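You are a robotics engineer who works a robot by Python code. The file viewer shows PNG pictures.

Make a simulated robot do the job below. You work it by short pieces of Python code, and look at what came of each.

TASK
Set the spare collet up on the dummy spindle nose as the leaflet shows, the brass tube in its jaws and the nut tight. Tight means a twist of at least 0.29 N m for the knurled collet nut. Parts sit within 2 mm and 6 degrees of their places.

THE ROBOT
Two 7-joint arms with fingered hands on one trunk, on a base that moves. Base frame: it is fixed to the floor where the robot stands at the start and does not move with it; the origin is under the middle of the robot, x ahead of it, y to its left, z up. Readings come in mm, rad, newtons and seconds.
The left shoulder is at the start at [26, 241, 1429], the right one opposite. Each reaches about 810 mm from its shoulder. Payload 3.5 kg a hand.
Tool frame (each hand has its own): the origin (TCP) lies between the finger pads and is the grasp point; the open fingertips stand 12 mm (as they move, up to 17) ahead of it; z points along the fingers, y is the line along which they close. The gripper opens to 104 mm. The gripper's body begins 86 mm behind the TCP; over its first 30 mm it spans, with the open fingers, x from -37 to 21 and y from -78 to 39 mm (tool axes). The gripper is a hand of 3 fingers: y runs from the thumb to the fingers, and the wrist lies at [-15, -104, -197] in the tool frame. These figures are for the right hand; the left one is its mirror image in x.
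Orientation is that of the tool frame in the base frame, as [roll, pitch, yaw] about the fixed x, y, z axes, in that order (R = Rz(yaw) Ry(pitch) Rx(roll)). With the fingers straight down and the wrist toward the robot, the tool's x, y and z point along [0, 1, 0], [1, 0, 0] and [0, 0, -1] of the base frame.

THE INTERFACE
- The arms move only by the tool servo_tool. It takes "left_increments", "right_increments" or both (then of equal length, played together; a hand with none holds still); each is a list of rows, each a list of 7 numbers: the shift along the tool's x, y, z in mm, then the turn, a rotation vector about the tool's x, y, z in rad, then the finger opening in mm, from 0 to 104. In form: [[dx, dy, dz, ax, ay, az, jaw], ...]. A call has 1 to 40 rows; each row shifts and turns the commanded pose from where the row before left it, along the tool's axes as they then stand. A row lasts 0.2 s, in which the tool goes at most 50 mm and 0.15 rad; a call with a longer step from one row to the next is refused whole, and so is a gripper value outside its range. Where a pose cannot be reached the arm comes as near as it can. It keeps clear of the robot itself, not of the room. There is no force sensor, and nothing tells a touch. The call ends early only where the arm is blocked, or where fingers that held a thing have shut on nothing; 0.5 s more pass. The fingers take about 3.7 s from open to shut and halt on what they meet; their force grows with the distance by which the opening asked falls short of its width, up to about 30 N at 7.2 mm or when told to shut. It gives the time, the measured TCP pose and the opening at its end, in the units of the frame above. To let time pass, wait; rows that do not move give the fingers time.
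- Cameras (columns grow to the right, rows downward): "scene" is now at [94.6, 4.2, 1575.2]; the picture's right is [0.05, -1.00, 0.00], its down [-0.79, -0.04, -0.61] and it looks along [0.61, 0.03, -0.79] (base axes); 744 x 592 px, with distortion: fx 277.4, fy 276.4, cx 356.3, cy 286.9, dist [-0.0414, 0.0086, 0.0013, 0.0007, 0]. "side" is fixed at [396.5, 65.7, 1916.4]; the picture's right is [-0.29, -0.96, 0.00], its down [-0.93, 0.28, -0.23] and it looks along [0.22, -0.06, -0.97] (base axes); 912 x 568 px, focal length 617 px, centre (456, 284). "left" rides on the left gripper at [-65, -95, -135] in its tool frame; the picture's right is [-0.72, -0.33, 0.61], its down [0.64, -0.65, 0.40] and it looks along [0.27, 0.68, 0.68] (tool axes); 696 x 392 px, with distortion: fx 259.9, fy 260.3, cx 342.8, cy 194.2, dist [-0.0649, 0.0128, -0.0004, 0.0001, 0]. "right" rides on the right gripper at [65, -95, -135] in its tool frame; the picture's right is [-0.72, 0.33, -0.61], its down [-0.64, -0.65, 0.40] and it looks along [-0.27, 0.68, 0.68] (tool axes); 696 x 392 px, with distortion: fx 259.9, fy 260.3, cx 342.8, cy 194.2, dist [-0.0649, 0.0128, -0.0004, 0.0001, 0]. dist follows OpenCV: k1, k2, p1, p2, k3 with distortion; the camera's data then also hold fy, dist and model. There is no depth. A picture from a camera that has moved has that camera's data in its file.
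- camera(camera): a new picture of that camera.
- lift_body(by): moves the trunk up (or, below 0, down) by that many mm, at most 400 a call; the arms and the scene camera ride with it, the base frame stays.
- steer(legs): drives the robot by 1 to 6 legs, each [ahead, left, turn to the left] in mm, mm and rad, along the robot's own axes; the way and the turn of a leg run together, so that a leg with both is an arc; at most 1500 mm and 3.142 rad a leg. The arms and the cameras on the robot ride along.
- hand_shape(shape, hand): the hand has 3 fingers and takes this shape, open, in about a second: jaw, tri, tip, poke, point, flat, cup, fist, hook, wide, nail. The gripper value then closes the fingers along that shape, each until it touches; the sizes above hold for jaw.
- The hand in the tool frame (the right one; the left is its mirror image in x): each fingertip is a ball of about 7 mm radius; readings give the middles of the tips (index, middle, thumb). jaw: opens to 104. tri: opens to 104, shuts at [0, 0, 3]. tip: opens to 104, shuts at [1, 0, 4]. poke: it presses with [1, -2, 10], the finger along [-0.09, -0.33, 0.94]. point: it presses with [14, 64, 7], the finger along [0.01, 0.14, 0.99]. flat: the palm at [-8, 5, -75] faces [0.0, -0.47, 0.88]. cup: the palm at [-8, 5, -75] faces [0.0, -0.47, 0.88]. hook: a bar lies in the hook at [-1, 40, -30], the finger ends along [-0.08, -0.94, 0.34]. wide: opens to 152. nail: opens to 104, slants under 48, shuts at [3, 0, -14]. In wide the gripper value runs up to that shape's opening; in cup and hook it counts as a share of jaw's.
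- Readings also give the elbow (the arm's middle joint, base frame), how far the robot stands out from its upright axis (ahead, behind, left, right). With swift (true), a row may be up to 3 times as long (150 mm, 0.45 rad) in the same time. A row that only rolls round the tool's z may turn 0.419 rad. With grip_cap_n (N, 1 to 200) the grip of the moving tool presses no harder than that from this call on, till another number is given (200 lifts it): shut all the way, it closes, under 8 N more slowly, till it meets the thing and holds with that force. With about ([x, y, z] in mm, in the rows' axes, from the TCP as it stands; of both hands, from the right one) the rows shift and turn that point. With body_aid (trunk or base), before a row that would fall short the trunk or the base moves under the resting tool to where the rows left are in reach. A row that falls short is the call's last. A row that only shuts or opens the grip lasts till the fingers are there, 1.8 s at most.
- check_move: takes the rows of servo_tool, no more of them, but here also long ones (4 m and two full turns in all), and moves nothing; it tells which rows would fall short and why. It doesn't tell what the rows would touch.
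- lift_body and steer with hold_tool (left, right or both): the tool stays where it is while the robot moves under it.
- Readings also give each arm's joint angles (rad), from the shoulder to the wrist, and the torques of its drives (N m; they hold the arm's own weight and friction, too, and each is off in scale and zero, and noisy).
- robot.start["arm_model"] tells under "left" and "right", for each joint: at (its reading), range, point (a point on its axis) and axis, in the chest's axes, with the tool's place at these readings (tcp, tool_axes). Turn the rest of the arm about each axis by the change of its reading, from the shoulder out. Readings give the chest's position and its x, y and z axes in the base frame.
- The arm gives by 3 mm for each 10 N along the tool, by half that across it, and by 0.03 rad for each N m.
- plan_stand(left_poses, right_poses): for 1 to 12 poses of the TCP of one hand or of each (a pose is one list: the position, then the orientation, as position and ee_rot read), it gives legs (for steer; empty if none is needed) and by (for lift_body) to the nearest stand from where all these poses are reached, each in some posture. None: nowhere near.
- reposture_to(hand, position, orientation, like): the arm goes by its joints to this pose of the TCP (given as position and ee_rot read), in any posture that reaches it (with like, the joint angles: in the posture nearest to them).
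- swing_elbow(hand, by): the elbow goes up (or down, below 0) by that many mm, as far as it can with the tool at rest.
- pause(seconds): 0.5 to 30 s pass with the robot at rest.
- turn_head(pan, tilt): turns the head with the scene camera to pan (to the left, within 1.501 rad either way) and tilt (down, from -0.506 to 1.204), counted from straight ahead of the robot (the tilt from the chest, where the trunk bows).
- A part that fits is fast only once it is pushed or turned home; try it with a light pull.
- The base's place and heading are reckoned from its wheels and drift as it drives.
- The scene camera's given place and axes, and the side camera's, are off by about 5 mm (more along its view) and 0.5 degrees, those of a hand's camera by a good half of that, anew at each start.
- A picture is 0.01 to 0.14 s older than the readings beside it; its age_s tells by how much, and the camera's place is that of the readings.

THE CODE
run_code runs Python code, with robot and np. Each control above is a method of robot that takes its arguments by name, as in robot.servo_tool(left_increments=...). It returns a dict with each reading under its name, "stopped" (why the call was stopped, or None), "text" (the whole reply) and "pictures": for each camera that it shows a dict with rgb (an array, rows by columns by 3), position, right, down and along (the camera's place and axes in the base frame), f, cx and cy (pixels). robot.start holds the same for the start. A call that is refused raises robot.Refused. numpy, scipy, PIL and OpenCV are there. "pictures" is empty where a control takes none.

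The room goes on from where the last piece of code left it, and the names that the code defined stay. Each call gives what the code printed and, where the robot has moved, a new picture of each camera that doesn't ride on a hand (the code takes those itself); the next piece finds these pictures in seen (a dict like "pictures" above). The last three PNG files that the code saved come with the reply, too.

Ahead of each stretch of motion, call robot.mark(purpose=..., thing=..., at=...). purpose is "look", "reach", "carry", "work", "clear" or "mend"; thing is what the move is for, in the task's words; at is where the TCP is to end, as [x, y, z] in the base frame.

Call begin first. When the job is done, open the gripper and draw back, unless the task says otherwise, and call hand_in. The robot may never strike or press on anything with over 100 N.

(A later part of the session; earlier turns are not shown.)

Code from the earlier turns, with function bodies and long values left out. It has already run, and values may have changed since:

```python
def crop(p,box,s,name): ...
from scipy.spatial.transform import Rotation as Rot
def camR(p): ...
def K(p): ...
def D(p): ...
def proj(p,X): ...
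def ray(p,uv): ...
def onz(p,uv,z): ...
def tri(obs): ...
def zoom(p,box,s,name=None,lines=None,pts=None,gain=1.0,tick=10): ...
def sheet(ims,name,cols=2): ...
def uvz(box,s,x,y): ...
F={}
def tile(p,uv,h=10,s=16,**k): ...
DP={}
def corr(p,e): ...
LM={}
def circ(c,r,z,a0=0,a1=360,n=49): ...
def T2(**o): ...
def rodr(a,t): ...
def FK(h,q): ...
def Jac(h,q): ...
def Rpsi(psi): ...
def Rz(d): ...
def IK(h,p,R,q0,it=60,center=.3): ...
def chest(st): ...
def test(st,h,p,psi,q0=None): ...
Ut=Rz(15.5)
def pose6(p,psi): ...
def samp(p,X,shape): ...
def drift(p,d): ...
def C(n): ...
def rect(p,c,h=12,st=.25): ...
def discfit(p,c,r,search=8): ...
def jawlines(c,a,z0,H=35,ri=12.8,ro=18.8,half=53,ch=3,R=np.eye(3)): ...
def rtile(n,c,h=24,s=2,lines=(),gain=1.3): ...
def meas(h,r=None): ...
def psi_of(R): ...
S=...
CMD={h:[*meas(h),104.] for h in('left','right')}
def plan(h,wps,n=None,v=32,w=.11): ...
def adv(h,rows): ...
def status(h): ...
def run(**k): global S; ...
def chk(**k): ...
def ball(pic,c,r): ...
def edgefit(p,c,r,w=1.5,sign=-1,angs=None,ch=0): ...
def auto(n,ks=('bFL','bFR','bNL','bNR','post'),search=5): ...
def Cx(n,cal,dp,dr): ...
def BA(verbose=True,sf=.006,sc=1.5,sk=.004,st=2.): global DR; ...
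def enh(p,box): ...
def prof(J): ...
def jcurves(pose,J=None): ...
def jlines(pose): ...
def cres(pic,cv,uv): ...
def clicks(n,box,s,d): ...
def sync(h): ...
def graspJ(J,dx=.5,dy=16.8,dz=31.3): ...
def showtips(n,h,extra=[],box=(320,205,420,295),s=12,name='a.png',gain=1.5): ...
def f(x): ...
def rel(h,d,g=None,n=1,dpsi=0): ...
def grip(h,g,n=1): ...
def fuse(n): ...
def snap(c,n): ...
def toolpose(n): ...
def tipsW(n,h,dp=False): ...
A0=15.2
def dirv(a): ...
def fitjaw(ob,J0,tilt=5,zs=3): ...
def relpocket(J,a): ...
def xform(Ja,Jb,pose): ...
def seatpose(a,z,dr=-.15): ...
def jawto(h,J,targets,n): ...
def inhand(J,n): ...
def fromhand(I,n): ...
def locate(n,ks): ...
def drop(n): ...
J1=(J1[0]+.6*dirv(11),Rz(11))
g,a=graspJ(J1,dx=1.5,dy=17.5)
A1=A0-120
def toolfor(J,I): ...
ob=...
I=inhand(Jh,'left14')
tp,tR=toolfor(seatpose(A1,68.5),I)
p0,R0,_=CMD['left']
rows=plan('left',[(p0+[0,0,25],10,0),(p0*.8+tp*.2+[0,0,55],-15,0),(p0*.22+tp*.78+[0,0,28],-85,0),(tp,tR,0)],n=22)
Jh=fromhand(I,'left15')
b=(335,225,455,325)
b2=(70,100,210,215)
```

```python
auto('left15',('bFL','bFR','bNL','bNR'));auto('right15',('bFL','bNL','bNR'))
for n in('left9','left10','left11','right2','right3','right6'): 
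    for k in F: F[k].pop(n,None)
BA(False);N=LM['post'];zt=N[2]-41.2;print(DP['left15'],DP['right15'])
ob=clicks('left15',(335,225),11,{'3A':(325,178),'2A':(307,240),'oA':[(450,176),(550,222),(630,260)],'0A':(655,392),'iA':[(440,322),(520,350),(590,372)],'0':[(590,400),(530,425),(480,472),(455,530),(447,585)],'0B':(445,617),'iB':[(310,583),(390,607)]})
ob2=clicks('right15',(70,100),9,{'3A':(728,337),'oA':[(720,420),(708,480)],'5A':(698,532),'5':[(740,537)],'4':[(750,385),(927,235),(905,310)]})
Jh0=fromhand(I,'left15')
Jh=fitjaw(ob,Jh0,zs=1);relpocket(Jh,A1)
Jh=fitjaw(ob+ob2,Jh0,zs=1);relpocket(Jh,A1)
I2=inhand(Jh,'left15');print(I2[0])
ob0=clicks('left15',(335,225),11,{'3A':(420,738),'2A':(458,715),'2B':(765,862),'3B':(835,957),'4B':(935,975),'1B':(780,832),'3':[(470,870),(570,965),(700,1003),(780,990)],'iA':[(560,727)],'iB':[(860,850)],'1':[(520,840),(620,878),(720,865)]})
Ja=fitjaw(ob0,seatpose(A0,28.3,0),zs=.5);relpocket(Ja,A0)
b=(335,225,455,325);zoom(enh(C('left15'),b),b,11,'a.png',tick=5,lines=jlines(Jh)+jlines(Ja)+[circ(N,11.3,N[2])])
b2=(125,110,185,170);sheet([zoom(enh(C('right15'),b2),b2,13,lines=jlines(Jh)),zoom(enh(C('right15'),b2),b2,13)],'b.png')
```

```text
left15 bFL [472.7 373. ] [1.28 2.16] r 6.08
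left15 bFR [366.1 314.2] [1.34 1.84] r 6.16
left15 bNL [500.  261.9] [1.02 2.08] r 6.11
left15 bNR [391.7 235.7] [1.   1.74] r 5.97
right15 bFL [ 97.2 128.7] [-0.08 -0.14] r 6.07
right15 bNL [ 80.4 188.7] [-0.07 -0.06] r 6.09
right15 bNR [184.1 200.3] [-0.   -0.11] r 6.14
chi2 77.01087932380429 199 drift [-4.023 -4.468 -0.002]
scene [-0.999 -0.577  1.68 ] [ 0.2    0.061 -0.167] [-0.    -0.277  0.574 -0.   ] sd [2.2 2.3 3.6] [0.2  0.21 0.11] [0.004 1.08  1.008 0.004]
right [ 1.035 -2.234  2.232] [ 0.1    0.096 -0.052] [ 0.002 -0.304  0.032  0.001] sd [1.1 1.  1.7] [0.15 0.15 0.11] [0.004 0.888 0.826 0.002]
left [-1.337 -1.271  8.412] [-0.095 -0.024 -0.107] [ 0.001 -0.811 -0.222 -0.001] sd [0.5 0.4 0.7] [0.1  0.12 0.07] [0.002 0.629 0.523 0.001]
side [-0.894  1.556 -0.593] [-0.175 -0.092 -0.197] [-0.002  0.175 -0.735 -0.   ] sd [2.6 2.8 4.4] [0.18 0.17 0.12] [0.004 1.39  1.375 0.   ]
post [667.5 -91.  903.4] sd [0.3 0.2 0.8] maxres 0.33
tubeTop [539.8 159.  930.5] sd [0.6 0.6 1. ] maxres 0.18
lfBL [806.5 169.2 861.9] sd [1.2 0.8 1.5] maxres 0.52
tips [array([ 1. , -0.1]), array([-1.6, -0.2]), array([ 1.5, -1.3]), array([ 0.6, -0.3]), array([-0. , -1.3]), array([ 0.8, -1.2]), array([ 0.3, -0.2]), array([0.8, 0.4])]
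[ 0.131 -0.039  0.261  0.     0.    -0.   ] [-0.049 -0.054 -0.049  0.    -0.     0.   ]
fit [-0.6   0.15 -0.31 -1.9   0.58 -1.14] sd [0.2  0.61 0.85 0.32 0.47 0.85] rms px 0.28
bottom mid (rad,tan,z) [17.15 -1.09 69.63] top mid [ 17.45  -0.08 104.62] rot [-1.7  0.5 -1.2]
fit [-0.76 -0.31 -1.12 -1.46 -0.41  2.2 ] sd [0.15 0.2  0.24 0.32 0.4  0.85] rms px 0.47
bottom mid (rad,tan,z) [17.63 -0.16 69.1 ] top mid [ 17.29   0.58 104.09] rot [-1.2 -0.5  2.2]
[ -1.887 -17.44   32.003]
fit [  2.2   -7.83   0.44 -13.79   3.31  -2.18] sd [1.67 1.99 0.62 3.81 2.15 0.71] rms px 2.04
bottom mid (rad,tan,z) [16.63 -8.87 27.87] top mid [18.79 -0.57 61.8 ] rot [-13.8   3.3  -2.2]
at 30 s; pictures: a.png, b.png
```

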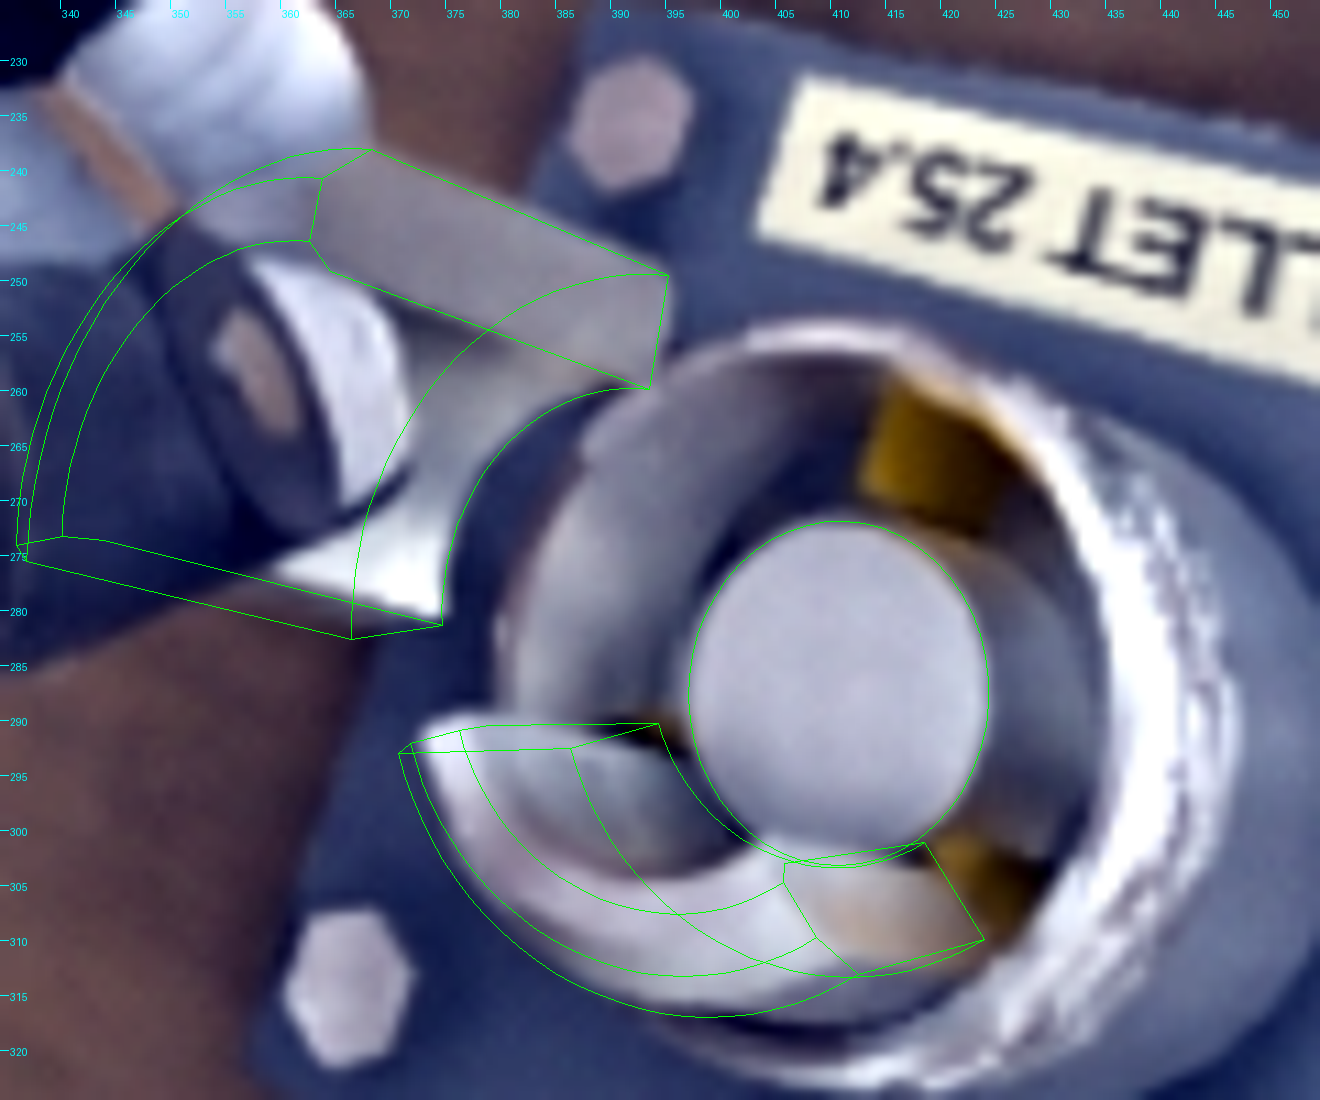

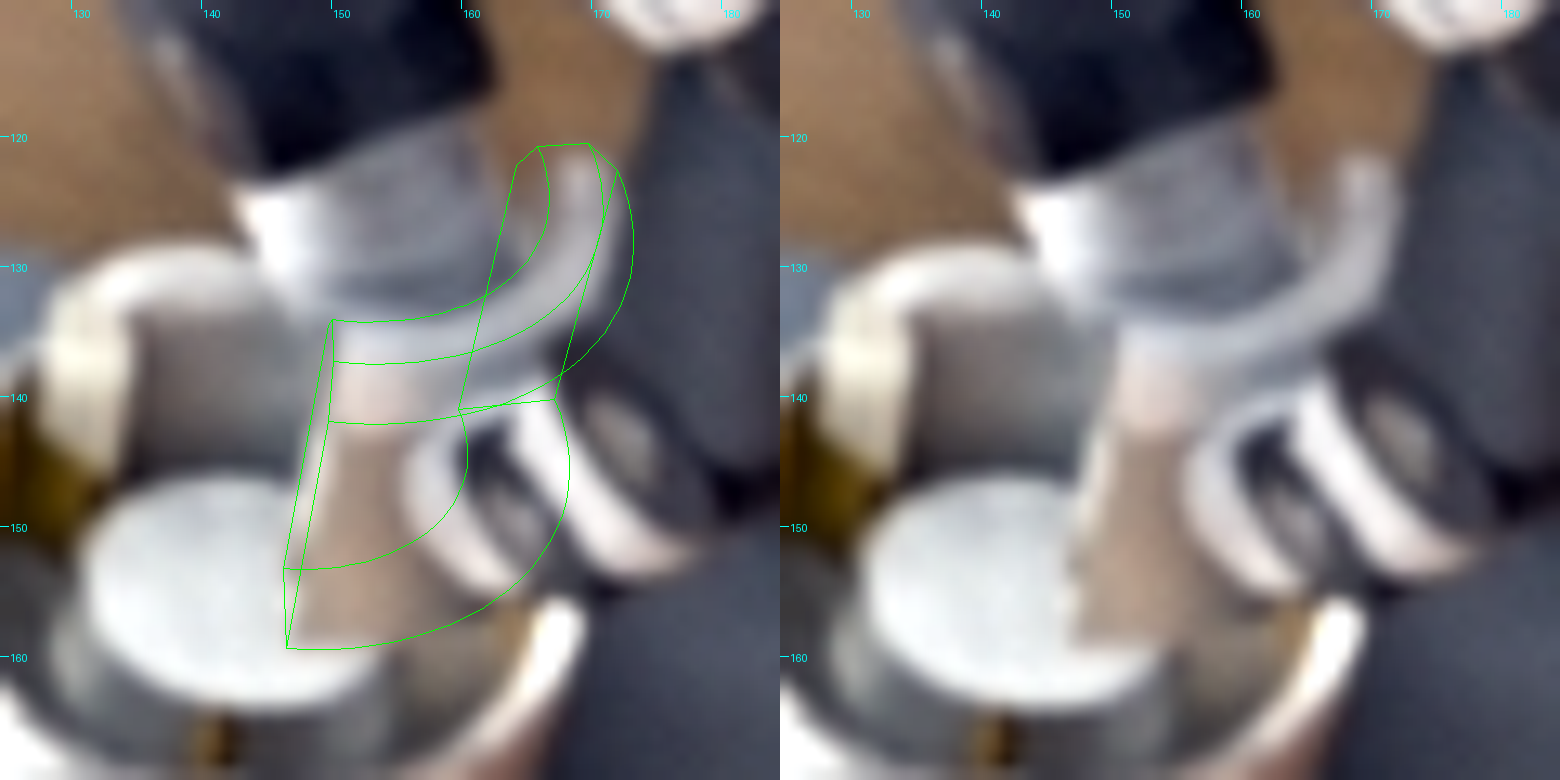

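```python
ob2=clicks('right15',(70,100),9,{'3A':(728,337),'oA':[(720,420),(708,480)],'5A':(698,532),'5':[(740,537)],'4':[(750,385)]})+clicks('right15',(125,110),13,{'tB':(582,153),'t':[(582,225),(540,300),(450,338)]})
Jh=fitjaw(ob+ob2,Jh0,zs=1);relpocket(Jh,A1);I=inhand(Jh,'left15')
run(left=jawto('left',Jh,[seatpose(A1,65),seatpose(A1,45)],5))
snap('left','left16');snap('right','right16')
locate('left16',('bFL','bFR','bNL'));locate('right16',('bFL','bNL','bNR'))
Jh=fromhand(I,'left16');relpocket(Jh,A1)
b=(340,220,430,310);b2=(112,115,178,181)
sheet([zoom(enh(C('left16'),b),b,9,lines=jlines(Jh)),zoom(enh(C('right16'),b2),b2,12,lines=jlines(Jh))],'b.png')
```

```text
fit [-0.54 -0.57 -1.27 -1.79  0.22  0.48] sd [0.13 0.17 0.23 0.29 0.33 0.55] rms px 0.35
bottom mid (rad,tan,z) [17.83 -0.38 68.77] top mid [ 17.89   0.57 103.75] rot [-1.6  0.1  0.4]
left t 31.5 pos [ 658.9 -106.3  938.8] psi -114.2 z [ 0.061 -0.067 -0.996] err [-0.3 -0.7 -0.4] [-0.34 -0.17 -0.11] gap 2.4 
  tips [[-5.6, 8.8, 4.9], [10.7, 8.3, 4.4], [-0.4, -9.0, 3.0]] q [0.986, 0.126, -1.499, 0.771, 1.852, -0.775, -1.37] 
  tau [13.57, -2.62, 4.93, 1.66, 0.63, 0.16, -0.1] elbow [562.4, 204.5, 1259.9] chest [220.8, 64.1, 1429.8]
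left16 bFL [460.  371.9] [-1.25 -0.86] r 5.94
left16 bFR [351.1 310.5] [-1.46  0.04] r 5.97
left16 bNL [488.4 250.7] [-0.48 -0.78] r 6.01
left16 dp [-0.51  0.35 -1.65]
right16 bFL [ 97.2 128.7] [-0.13 -0.39] r 6.06
right16 bNL [ 80.3 188.6] [-0.07 -0.29] r 6.05
right16 bNR [184.  200.3] [-0.02 -0.26] r 6.11
right16 dp [-0.07 -0.09 -0.14]
bottom mid (rad,tan,z) [16.15 -0.61 45.32] top mid [16.09 -0.62 80.32] rot [ 0.  -0.1 -0.1]
at 31 s; pictures: scene, side, b.png
```

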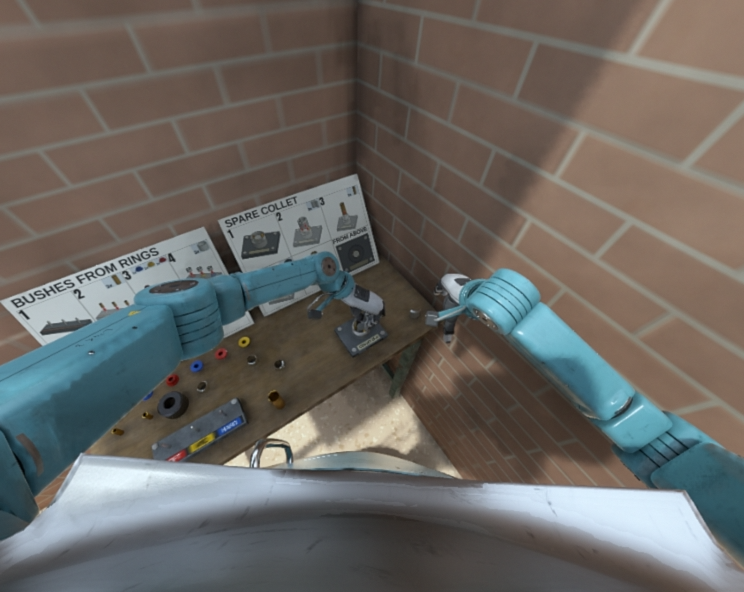

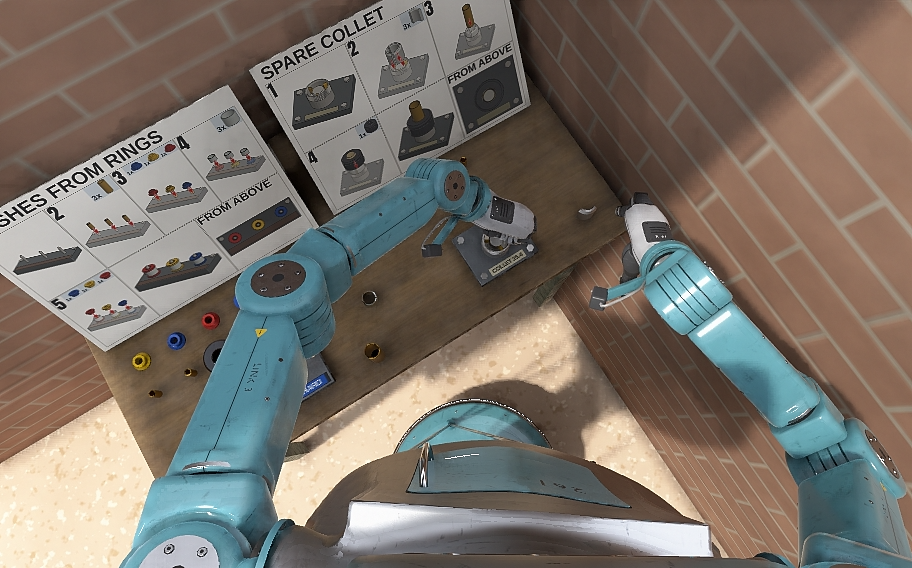

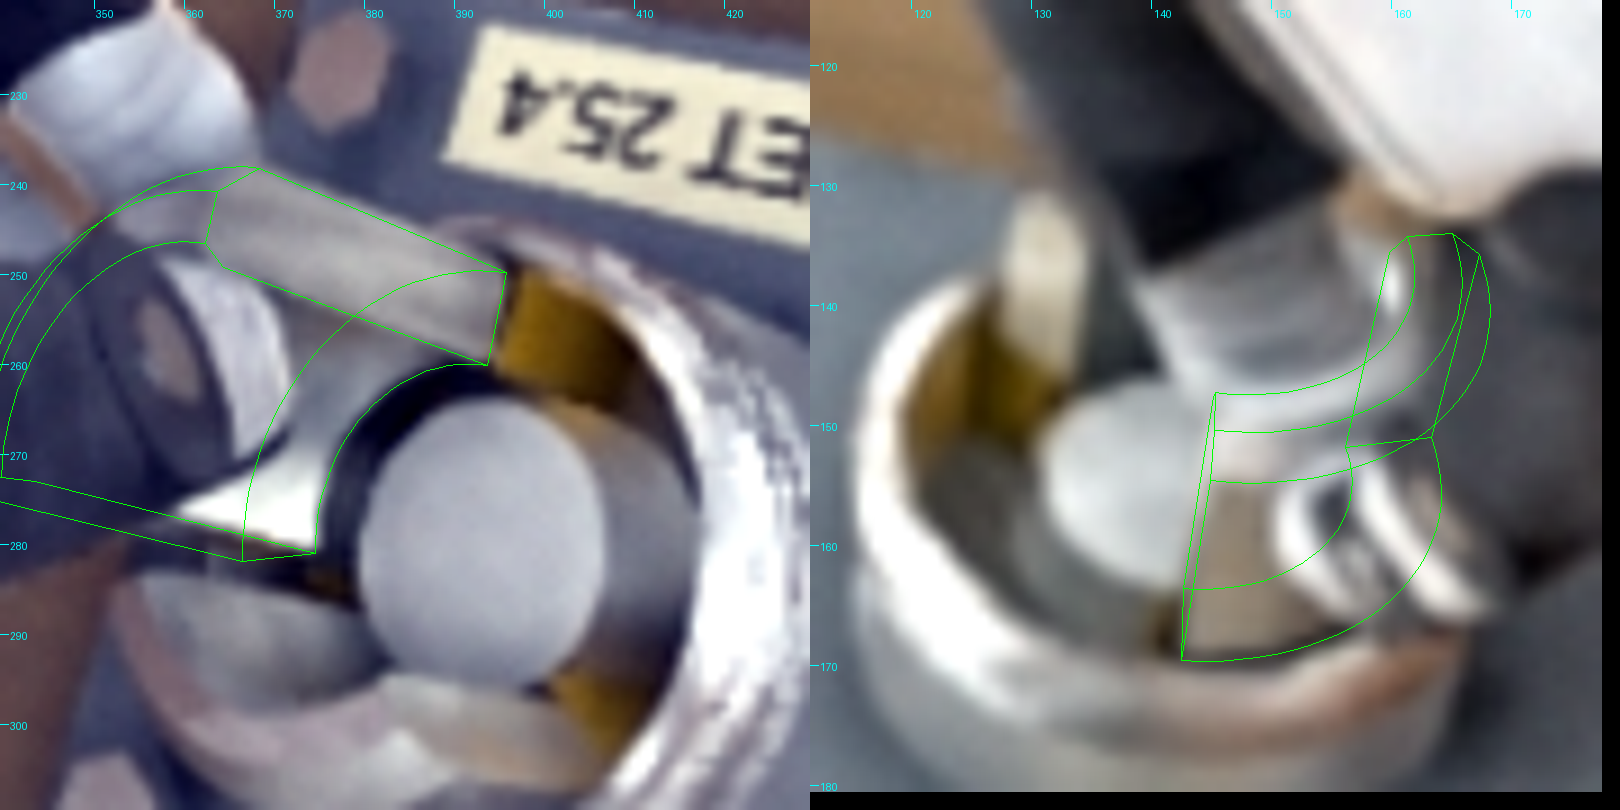

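```python
run(left=jawto('left',Jh,[seatpose(A1,43,0),seatpose(A1,27.3,0)],5))
snap('left','left17');snap('right','right17')
locate('left17',('bFL','bFR','bNL'));DP['right17']=DP['right16']
Jh=fromhand(I,'left17');relpocket(Jh,A1)
b=(325,215,420,310);b2=(112,115,178,181)
sheet([zoom(enh(C('left17'),b),b,8.5,lines=jlines(Jh)),zoom(enh(C('right17'),b2),b2,12,lines=jlines(Jh))],'b.png')
print((tipsW('left17','left',1)-[N[0],N[1],zt])@Rz(A1))
```

```text
left t 32.7 pos [ 659.5 -104.7  922.2] psi -114.3 z [ 0.063 -0.066 -0.996] err [-0.1  1.6  1.1] [-0.37 -0.33 -0.28] gap 2.7 
  tips [[-5.6, 8.8, 4.9], [10.7, 8.3, 4.4], [-0.4, -9.0, 3.0]] q [0.951, 0.058, -1.454, 0.625, 1.878, -0.792, -1.489] 
  tau [11.7, -2.43, 3.53, 0.96, 0.31, 0.18, -0.03] elbow [549.9, 185.4, 1252.9] chest [220.3, 64.2, 1429.9]
left17 bFL [450.2 375.1] [-0.97  0.68] r 5.98
left17 bFR [338.3 308.8] [-1.34  1.07] r 6.01
left17 bNL [481.8 244. ] [-0.63  0.84] r 6.03
left17 dp [-0.98  0.15 -0.07]
bottom mid (rad,tan,z) [16.83  0.11 28.24] top mid [16.73  0.06 63.24] rot [ 0.1 -0.2 -0.2]
[[ 23.955 -10.176  55.962]
 [ 26.061   5.896  57.813]
 [  7.152  -2.282  57.642]]
at 33 s; pictures: scene, side, b.png
```

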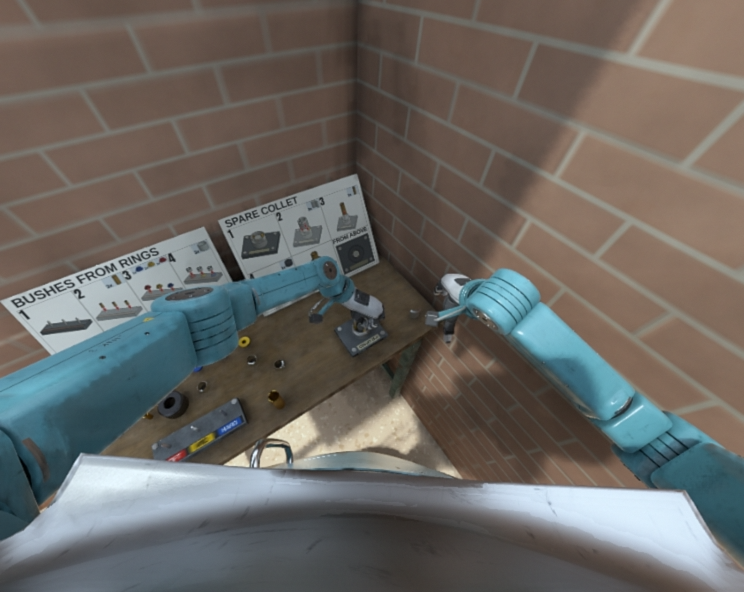

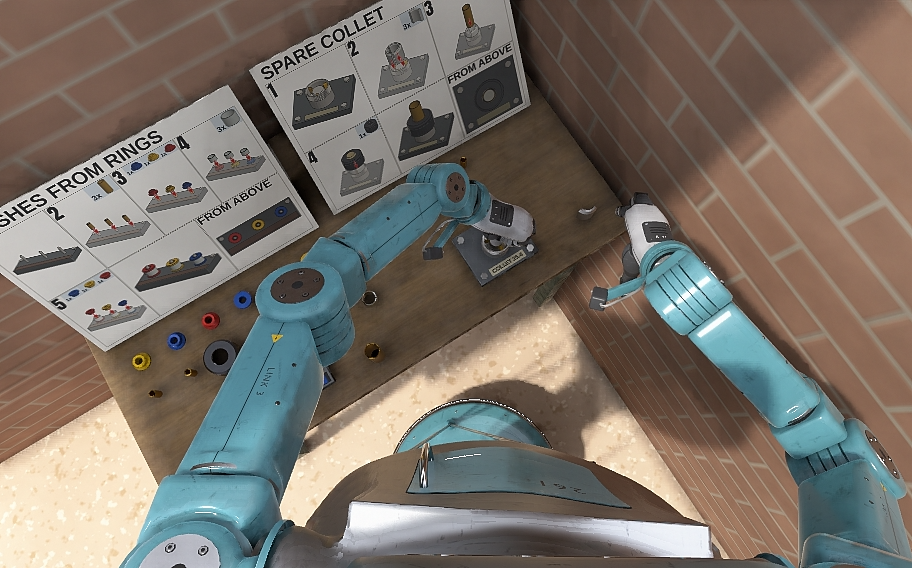

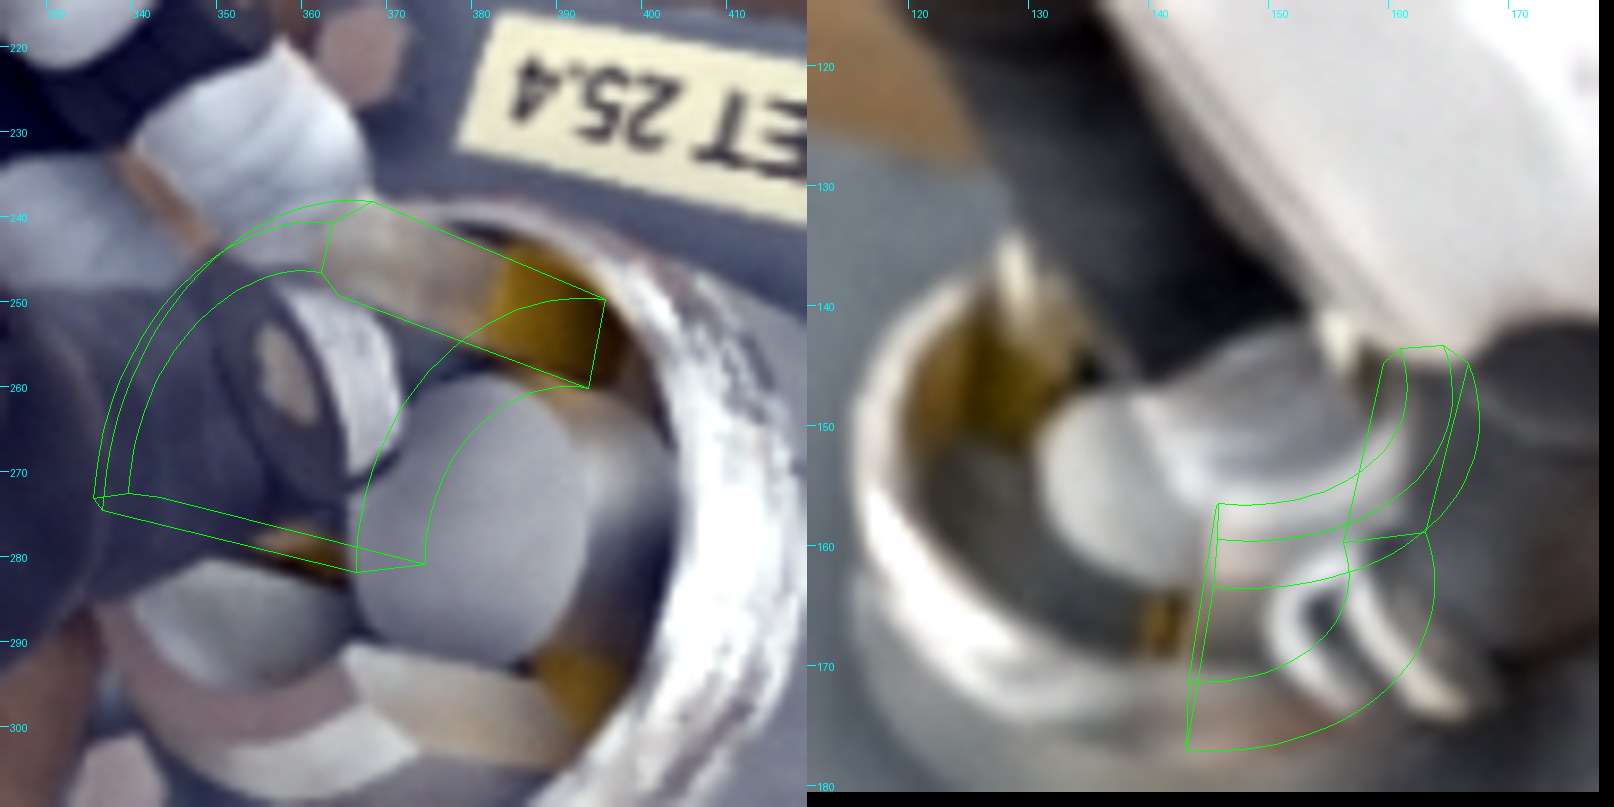

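```python
robot.mark(purpose="clear",thing="second collet jaw",at=(CMD['left'][0]+[0,0,25]).tolist())
run(left=grip('left',13))
snap('left','left18');locate('left18',('bFL','bFR','bNL'));print((tipsW('left18','left',1)-[N[0],N[1],zt])@Rz(A1))
Tt=LM['tubeTop'];p0,R0,_=CMD['left']
rows=plan('left',[(p0+[0,0,22],R0,13),(p0+[-10,22,42],-108,16),(Tt+[20,-40,48],-53,45),(Tt+[0,0,28],-45,45)],n=18)
print(np.abs(np.array(rows)).max(0))
if S['left_finger_gap']>9:
    robot.mark(purpose="reach",thing="brass tube",at=(Tt+[0,0,28]).tolist())
    run(left=rows)
    snap('left','left19');snap('right','right19');snap('side','side19')
    locate('right19',('bFL','bFR','bNL','bNR'))
    L=jlines(seatpose(A0,28.3,0))[1:3]+jlines(seatpose(A1,28.3,0))[1:3]
    J3=(np.array([687,-263,zt]),Rz(180))
    b=(475,218,520,263)
    sheet([zoom(enh(C('side19'),b),b,17,lines=L),zoom(enh(C('right19'),b2),b2,12,lines=L)],'b.png')
    b=(255,188,295,228)
    sheet([zoom(enh(C('right19'),b),b,18,lines=jlines(J3),tick=5),zoom(enh(C('left7'),(630,150,696,216)),(630,150,696,216),11,lines=jlines(J3))],'a.png')
    zoom(C('left19'),(0,0,696,392),2,'c.png',tick=50,pts=list(LM.values()))
```

```text
left t 33.8 pos [ 659.7 -105.7  920.1] psi -114.2 z [ 0.06  -0.064 -0.996] err [ 0.1  0.6 -1. ] [-0.28 -0.12 -0.17] gap 11.0 
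  tips [[-6.4, 13.3, 3.9], [11.3, 13.1, 4.4], [-0.1, -13.7, 3.2]] q [0.949, 0.056, -1.456, 0.621, 1.878, -0.792, -1.491] 
  tau [13.44, -2.24, 4.11, 1.81, 0.56, 0.14, 0.02] elbow [547.7, 187.1, 1250.6] chest [220.8, 63.9, 1429.8]
left18 bFL [447.8 374.9] [-0.67 -0.58] r 5.95
left18 bFR [336.1 308.3] [-0.9 -0. ] r 5.99
left18 bNL [480.  243.3] [-0.22 -0.45] r 5.96
left18 dp [-0.26  0.17 -1.06]
[[ 27.863 -11.913  55.121]
 [ 30.507   5.571  56.062]
 [  2.208  -1.381  55.395]]
[11.062 21.642 13.807  0.022  0.048  0.099 45.   ]
left t 37.8 pos [540.8 160.2 956.8] psi -45.1 z [ 0.005 -0.005 -1.   ] err [ 1.   1.2 -1.7] [-0.27 -0.27 -0.08] gap 44.3 
  tips [[-6.3, 29.2, 4.4], [11.6, 28.6, 3.8], [1.2, -29.3, 3.0]] q [0.393, 1.084, -1.408, 2.194, -0.089, -0.845, 1.185] 
  tau [4.91, 4.69, 3.92, 3.41, -0.19, 0.38, -0.07] elbow [477.8, 497.0, 1275.5] chest [221.3, 63.0, 1427.8]
right19 bFL [ 97.3 128.6] [0.3  0.55] r 6.08
right19 bFR [189.4 148.1] [0.42 0.32] r 5.96
right19 bNL [ 80.6 188.5] [0.26 0.48] r 6.12
right19 bNR [184.1 200.2] [0.21 0.48] r 6.17
right19 dp [0.1  0.23 0.21]
at 38 s; pictures: scene, side, b.png, a.png, c.png
```

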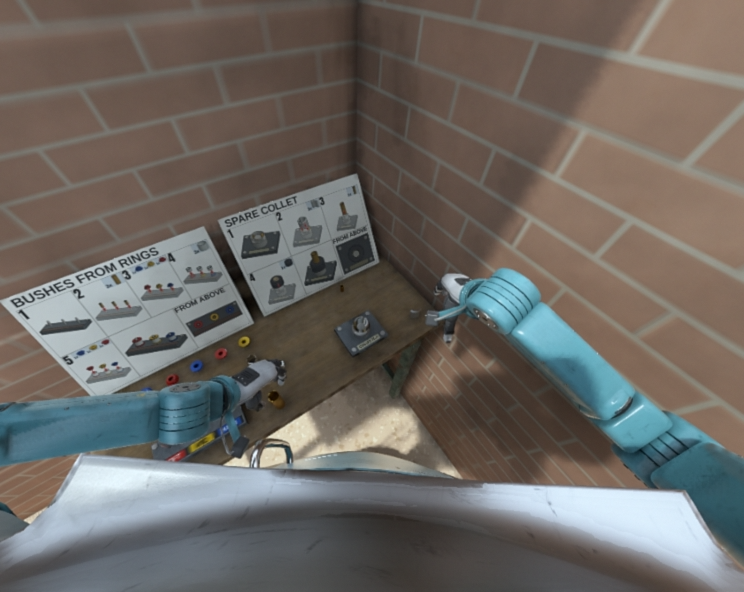

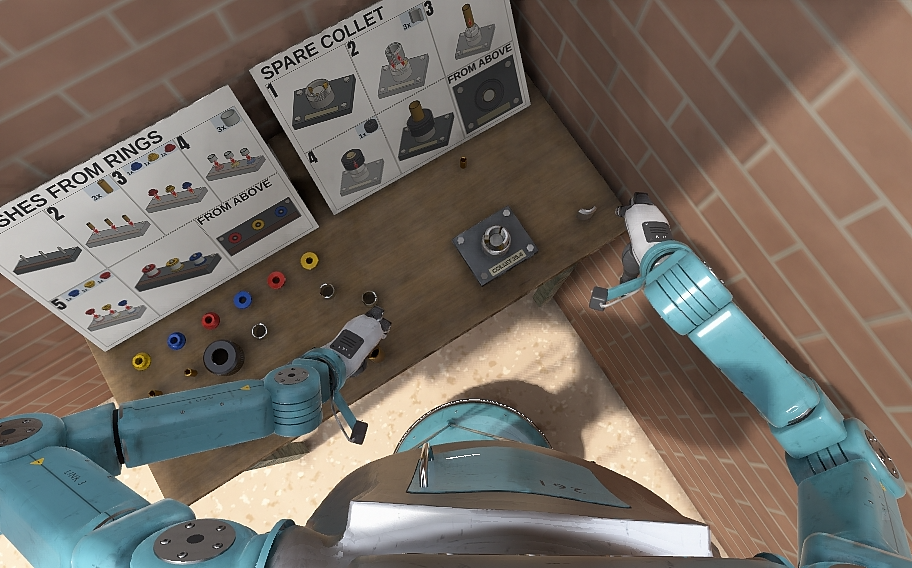

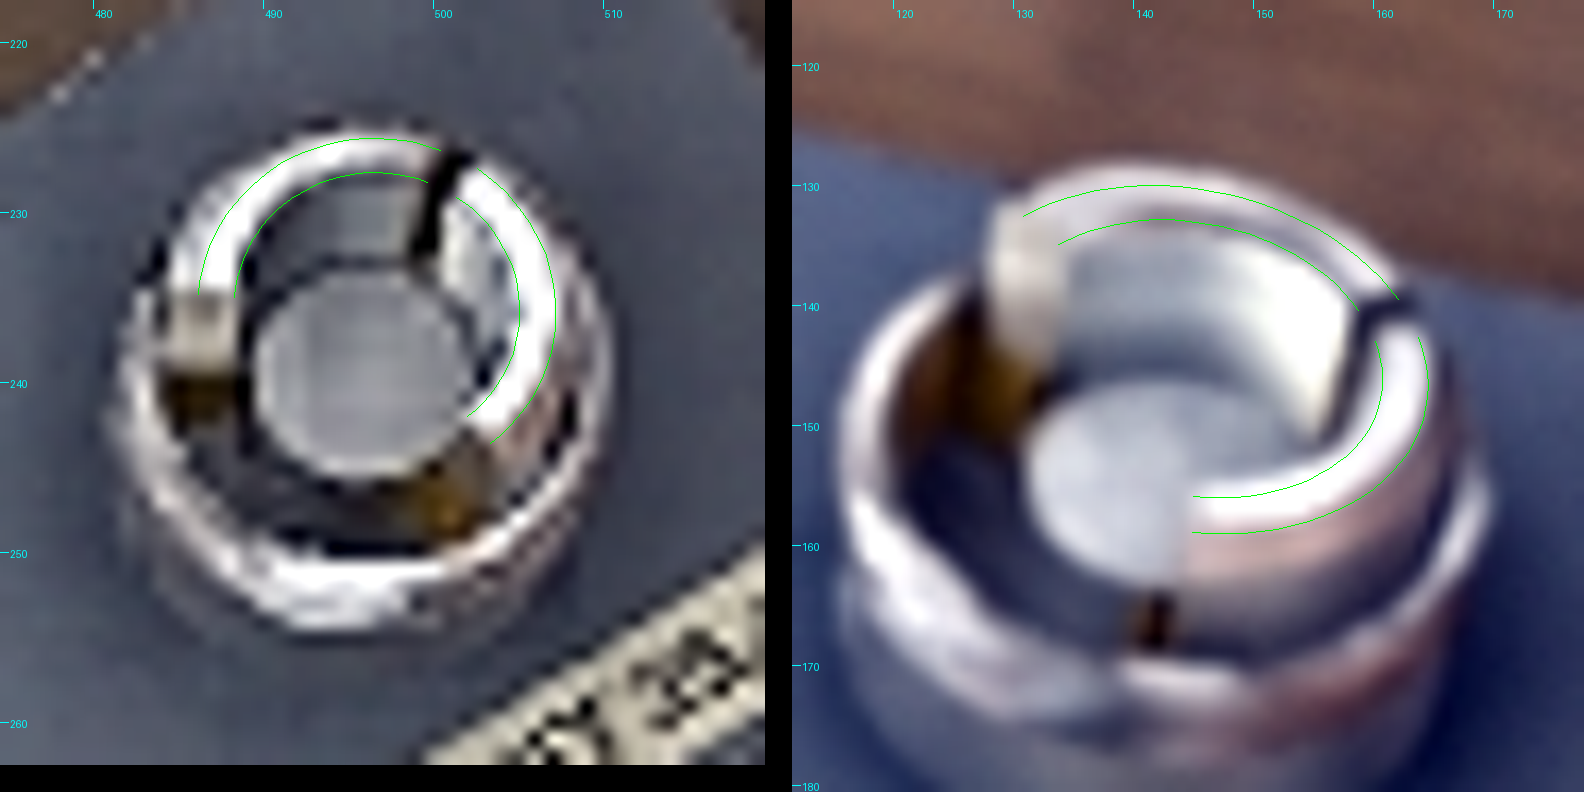

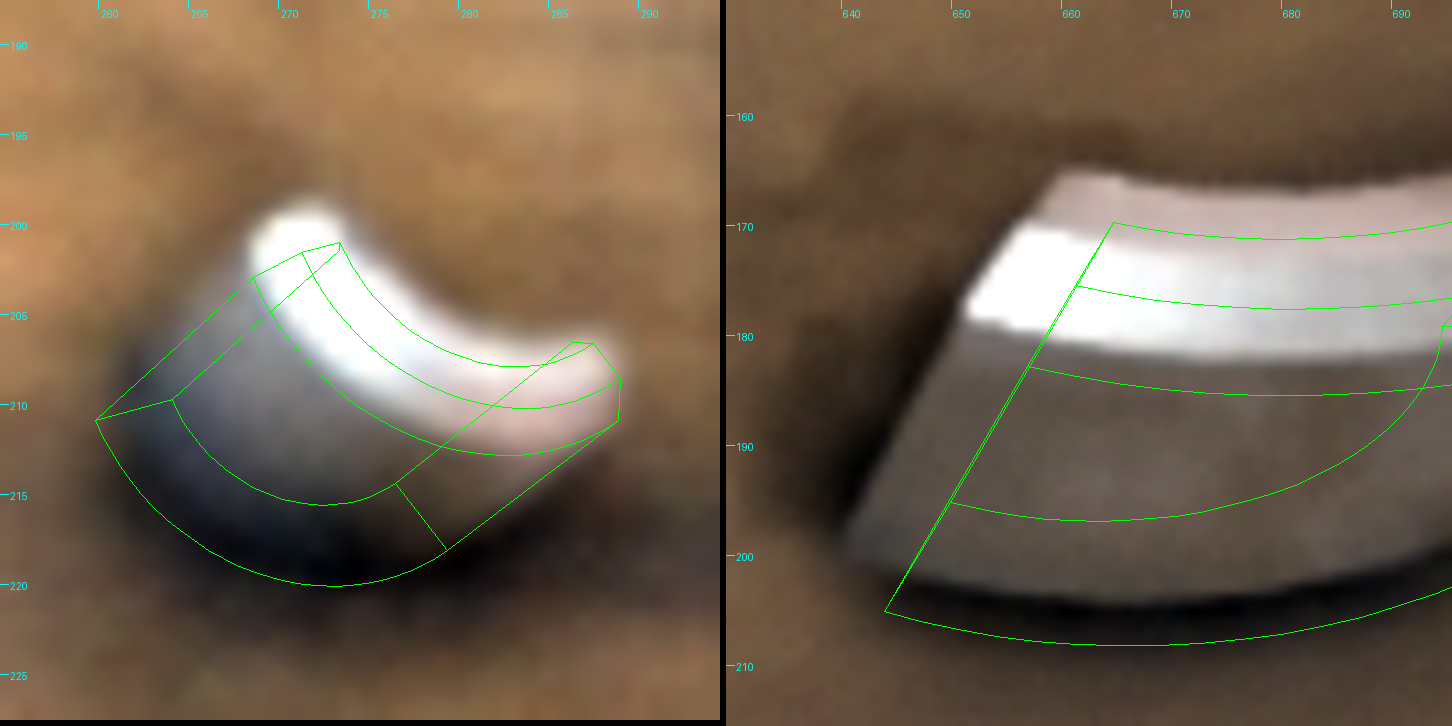

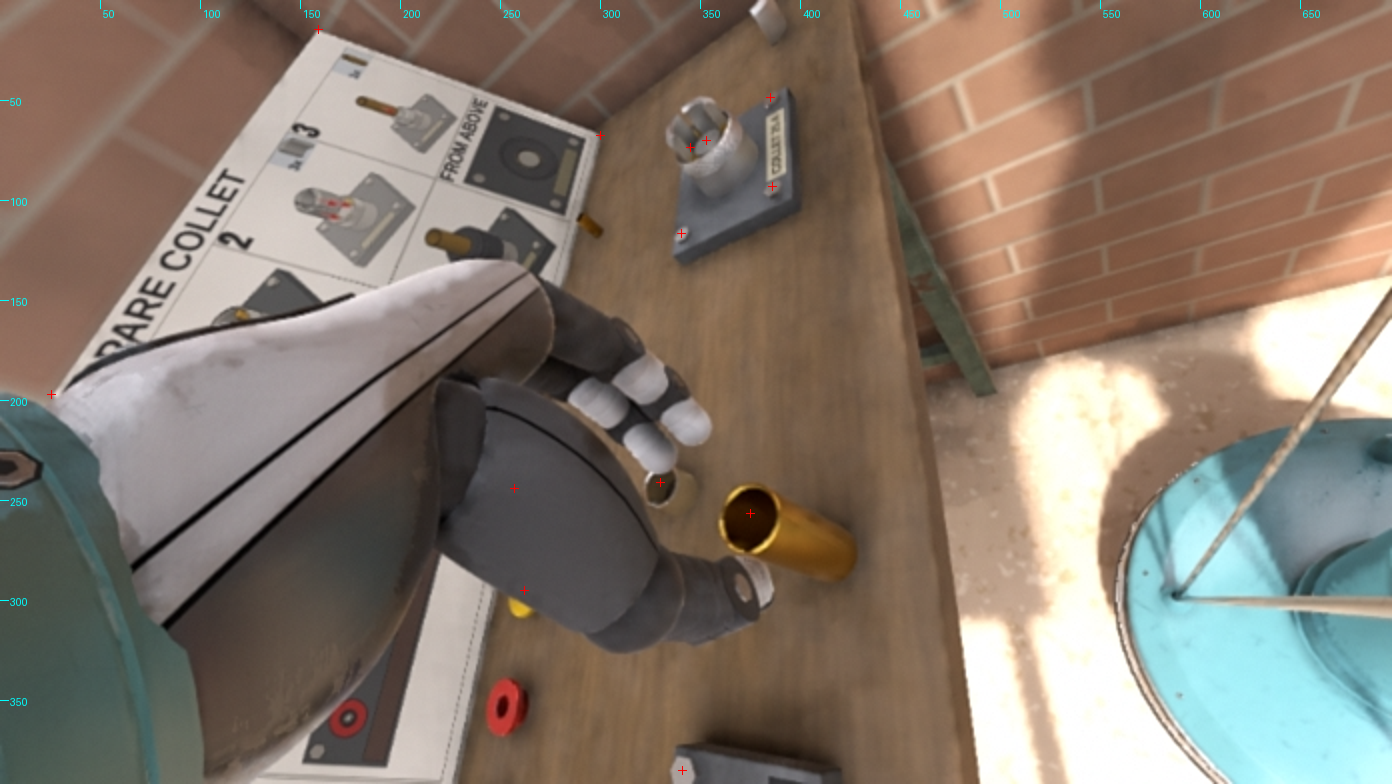

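```python
ob=clicks('left7',(630,150),11,{'2A':(1061-726,166),'3A':(1022-726,222),'4A':(962-726,312),'5A':(838-726,556),'2':[(1180-726,185),(1300-726,189),(1420-726,176)],'4':[(1100-726,350),(1280-726,364),(1420-726,352)],'5':[(1000-726,595),(1150-726,604),(1350-726,577)]})
ob+=clicks('right19',(255,188),18,{'tA':(300,207),'2':[(400,298),(500,337)],'4':[(330,355),(430,418),(520,435)]})
J3=fitjaw(ob,J3,tilt=.01,zs=.5);a3=np.degrees(np.arctan2(J3[1][1,0],J3[1][0,0]))%360;print(J3[0],a3)
g3=J3[0]+J3[1]@[16.8,0,32];ps3=a3-180
sync('right');p0,R0,_=CMD['right']
rows=plan('right',[(p0*.5+g3*.5+[0,8,-5],-14,60),(g3+[0,0,26],ps3,18)],n=16)
q=np.array(S['right_joint angles']);c=np.array(S['chest position']);Rc=np.array(S['chest axes']).T
p,R=p0,R0
for r in rows:
    p=p+R@r[:3];R=R@Rot.from_rotvec(r[3:6]).as_matrix();q,e,m,pts=IK('right',Rc.T@(p-c),Rc.T@R,q,it=20)
    print((Ut.T@(Rc@pts[3]+c))[1].round(),(Ut.T@(Rc@pts[5]+c))[1].round(),end=' | ')
print(S['right_elbow']);chk(right=rows)
```

```text
fit [ 2.04 -0.98  0.2   0.   -0.   -5.46] sd [0.2  0.25 0.45 0.01 0.01 0.7 ] rms px 0.56
[ 689.036 -263.983  862.432] 174.53737948668325
-401.0 -328.0 | -409.0 -330.0 | -414.0 -332.0 | -418.0 -335.0 | -420.0 -339.0 | -421.0 -343.0 | -420.0 -348.0 | -419.0 -354.0 | -418.0 -359.0 | -416.0 -366.0 | -414.0 -373.0 | -412.0 -381.0 | -410.0 -390.0 | -408.0 -397.0 | -406.0 -404.0 | -403.0 -409.0 | [216.7, -345.0, 1189.5]
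every row is in reach
right fingertips at the last pose, as now bent (base frame): [[730.0, -261.0, 916.0], [730.0, -278.0, 915.0], [613.0, -256.0, 917.0]]
at 38 s; pictures: scene, side
```

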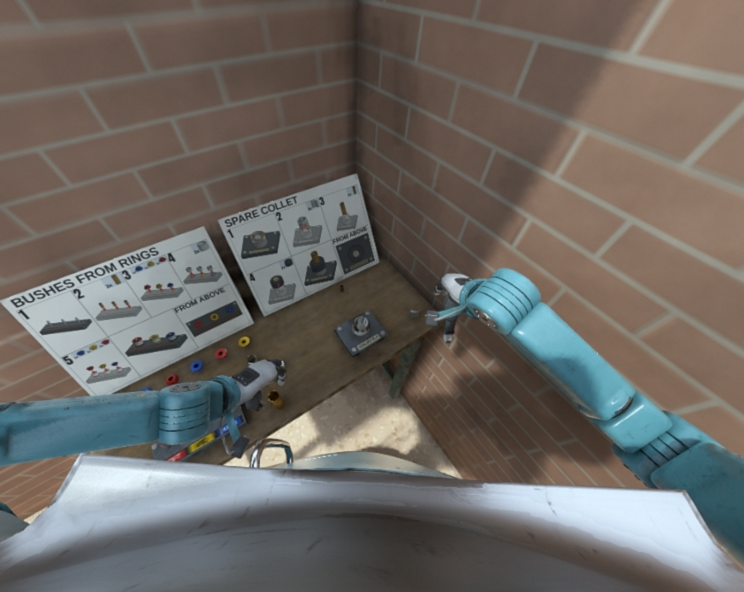

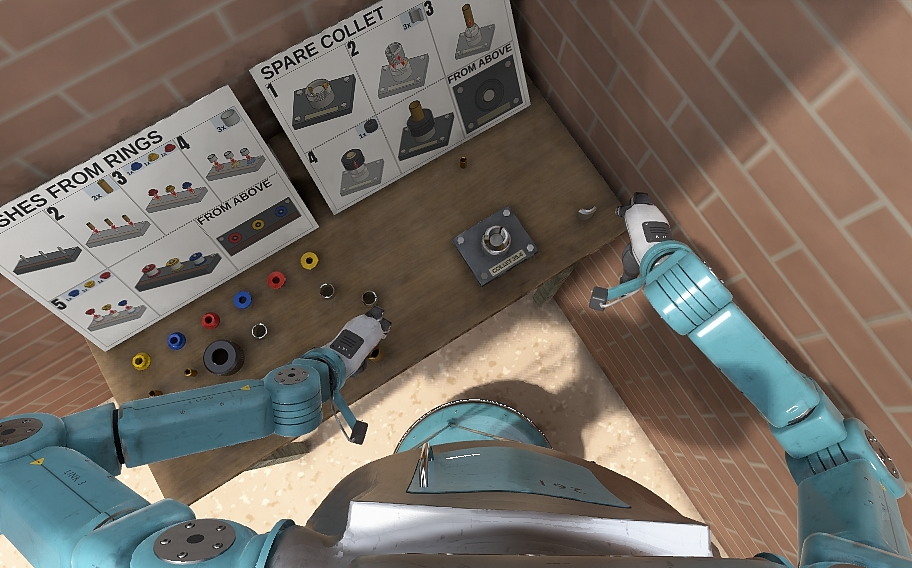

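```python
robot.mark(purpose="reach",thing="third collet jaw",at=g3.tolist())
S=robot.hand_shape(shape='tip',hand='right');status('right')
run(right=rows);print(Ut.T@S['right_elbow'])
snap('right','right20')
showtips('right20','right',jlines(J3),box=(265,205,385,305),s=11)
zoom(C('right20'),(0,0,696,392),2,'c.png',tick=50,pts=list(LM.values()))
```

```text
right t 38.7 pos [ 553.8 -236.5 1075.7] psi -20.5 z [ 0.    -0.001 -1.   ] err [ 0.1 -0.1 -0.1] [0. 0. 0.] gap 103.2 
  tips [[1.2, 58.3, 3.3], [-9.4, -3.4, -45.4], [-0.5, -59.7, 2.9]] q [0.394, 0.552, -0.714, 2.11, 0.211, -1.538, 0.845] 
  tau [8.89, 1.61, 4.2, 3.78, -0.35, 0.49, 0.04] elbow [216.7, -345.0, 1189.5] chest [221.4, 62.8, 1427.8]
right t 42.4 pos [ 673.7 -261.3  920.7] psi -5.3 z [ 0.003 -0.003 -1.   ] err [1.4 1.1 0.3] [-0.19 -0.19  0.15] gap 18.1 
  tips [[1.2, 13.5, 2.3], [-8.5, -4.1, -47.3], [0.2, -16.3, 3.1]] q [0.611, 0.309, -0.857, 1.101, 0.396, -0.756, 0.403] 
  tau [12.23, 0.04, 3.82, 4.09, -0.16, 0.65, 0.06] elbow [300.8, -299.1, 1196.2] chest [221.4, 62.8, 1427.8]
[ 209.929 -368.607 1196.2  ]
at 42 s; pictures: scene, side, a.png, c.png
```

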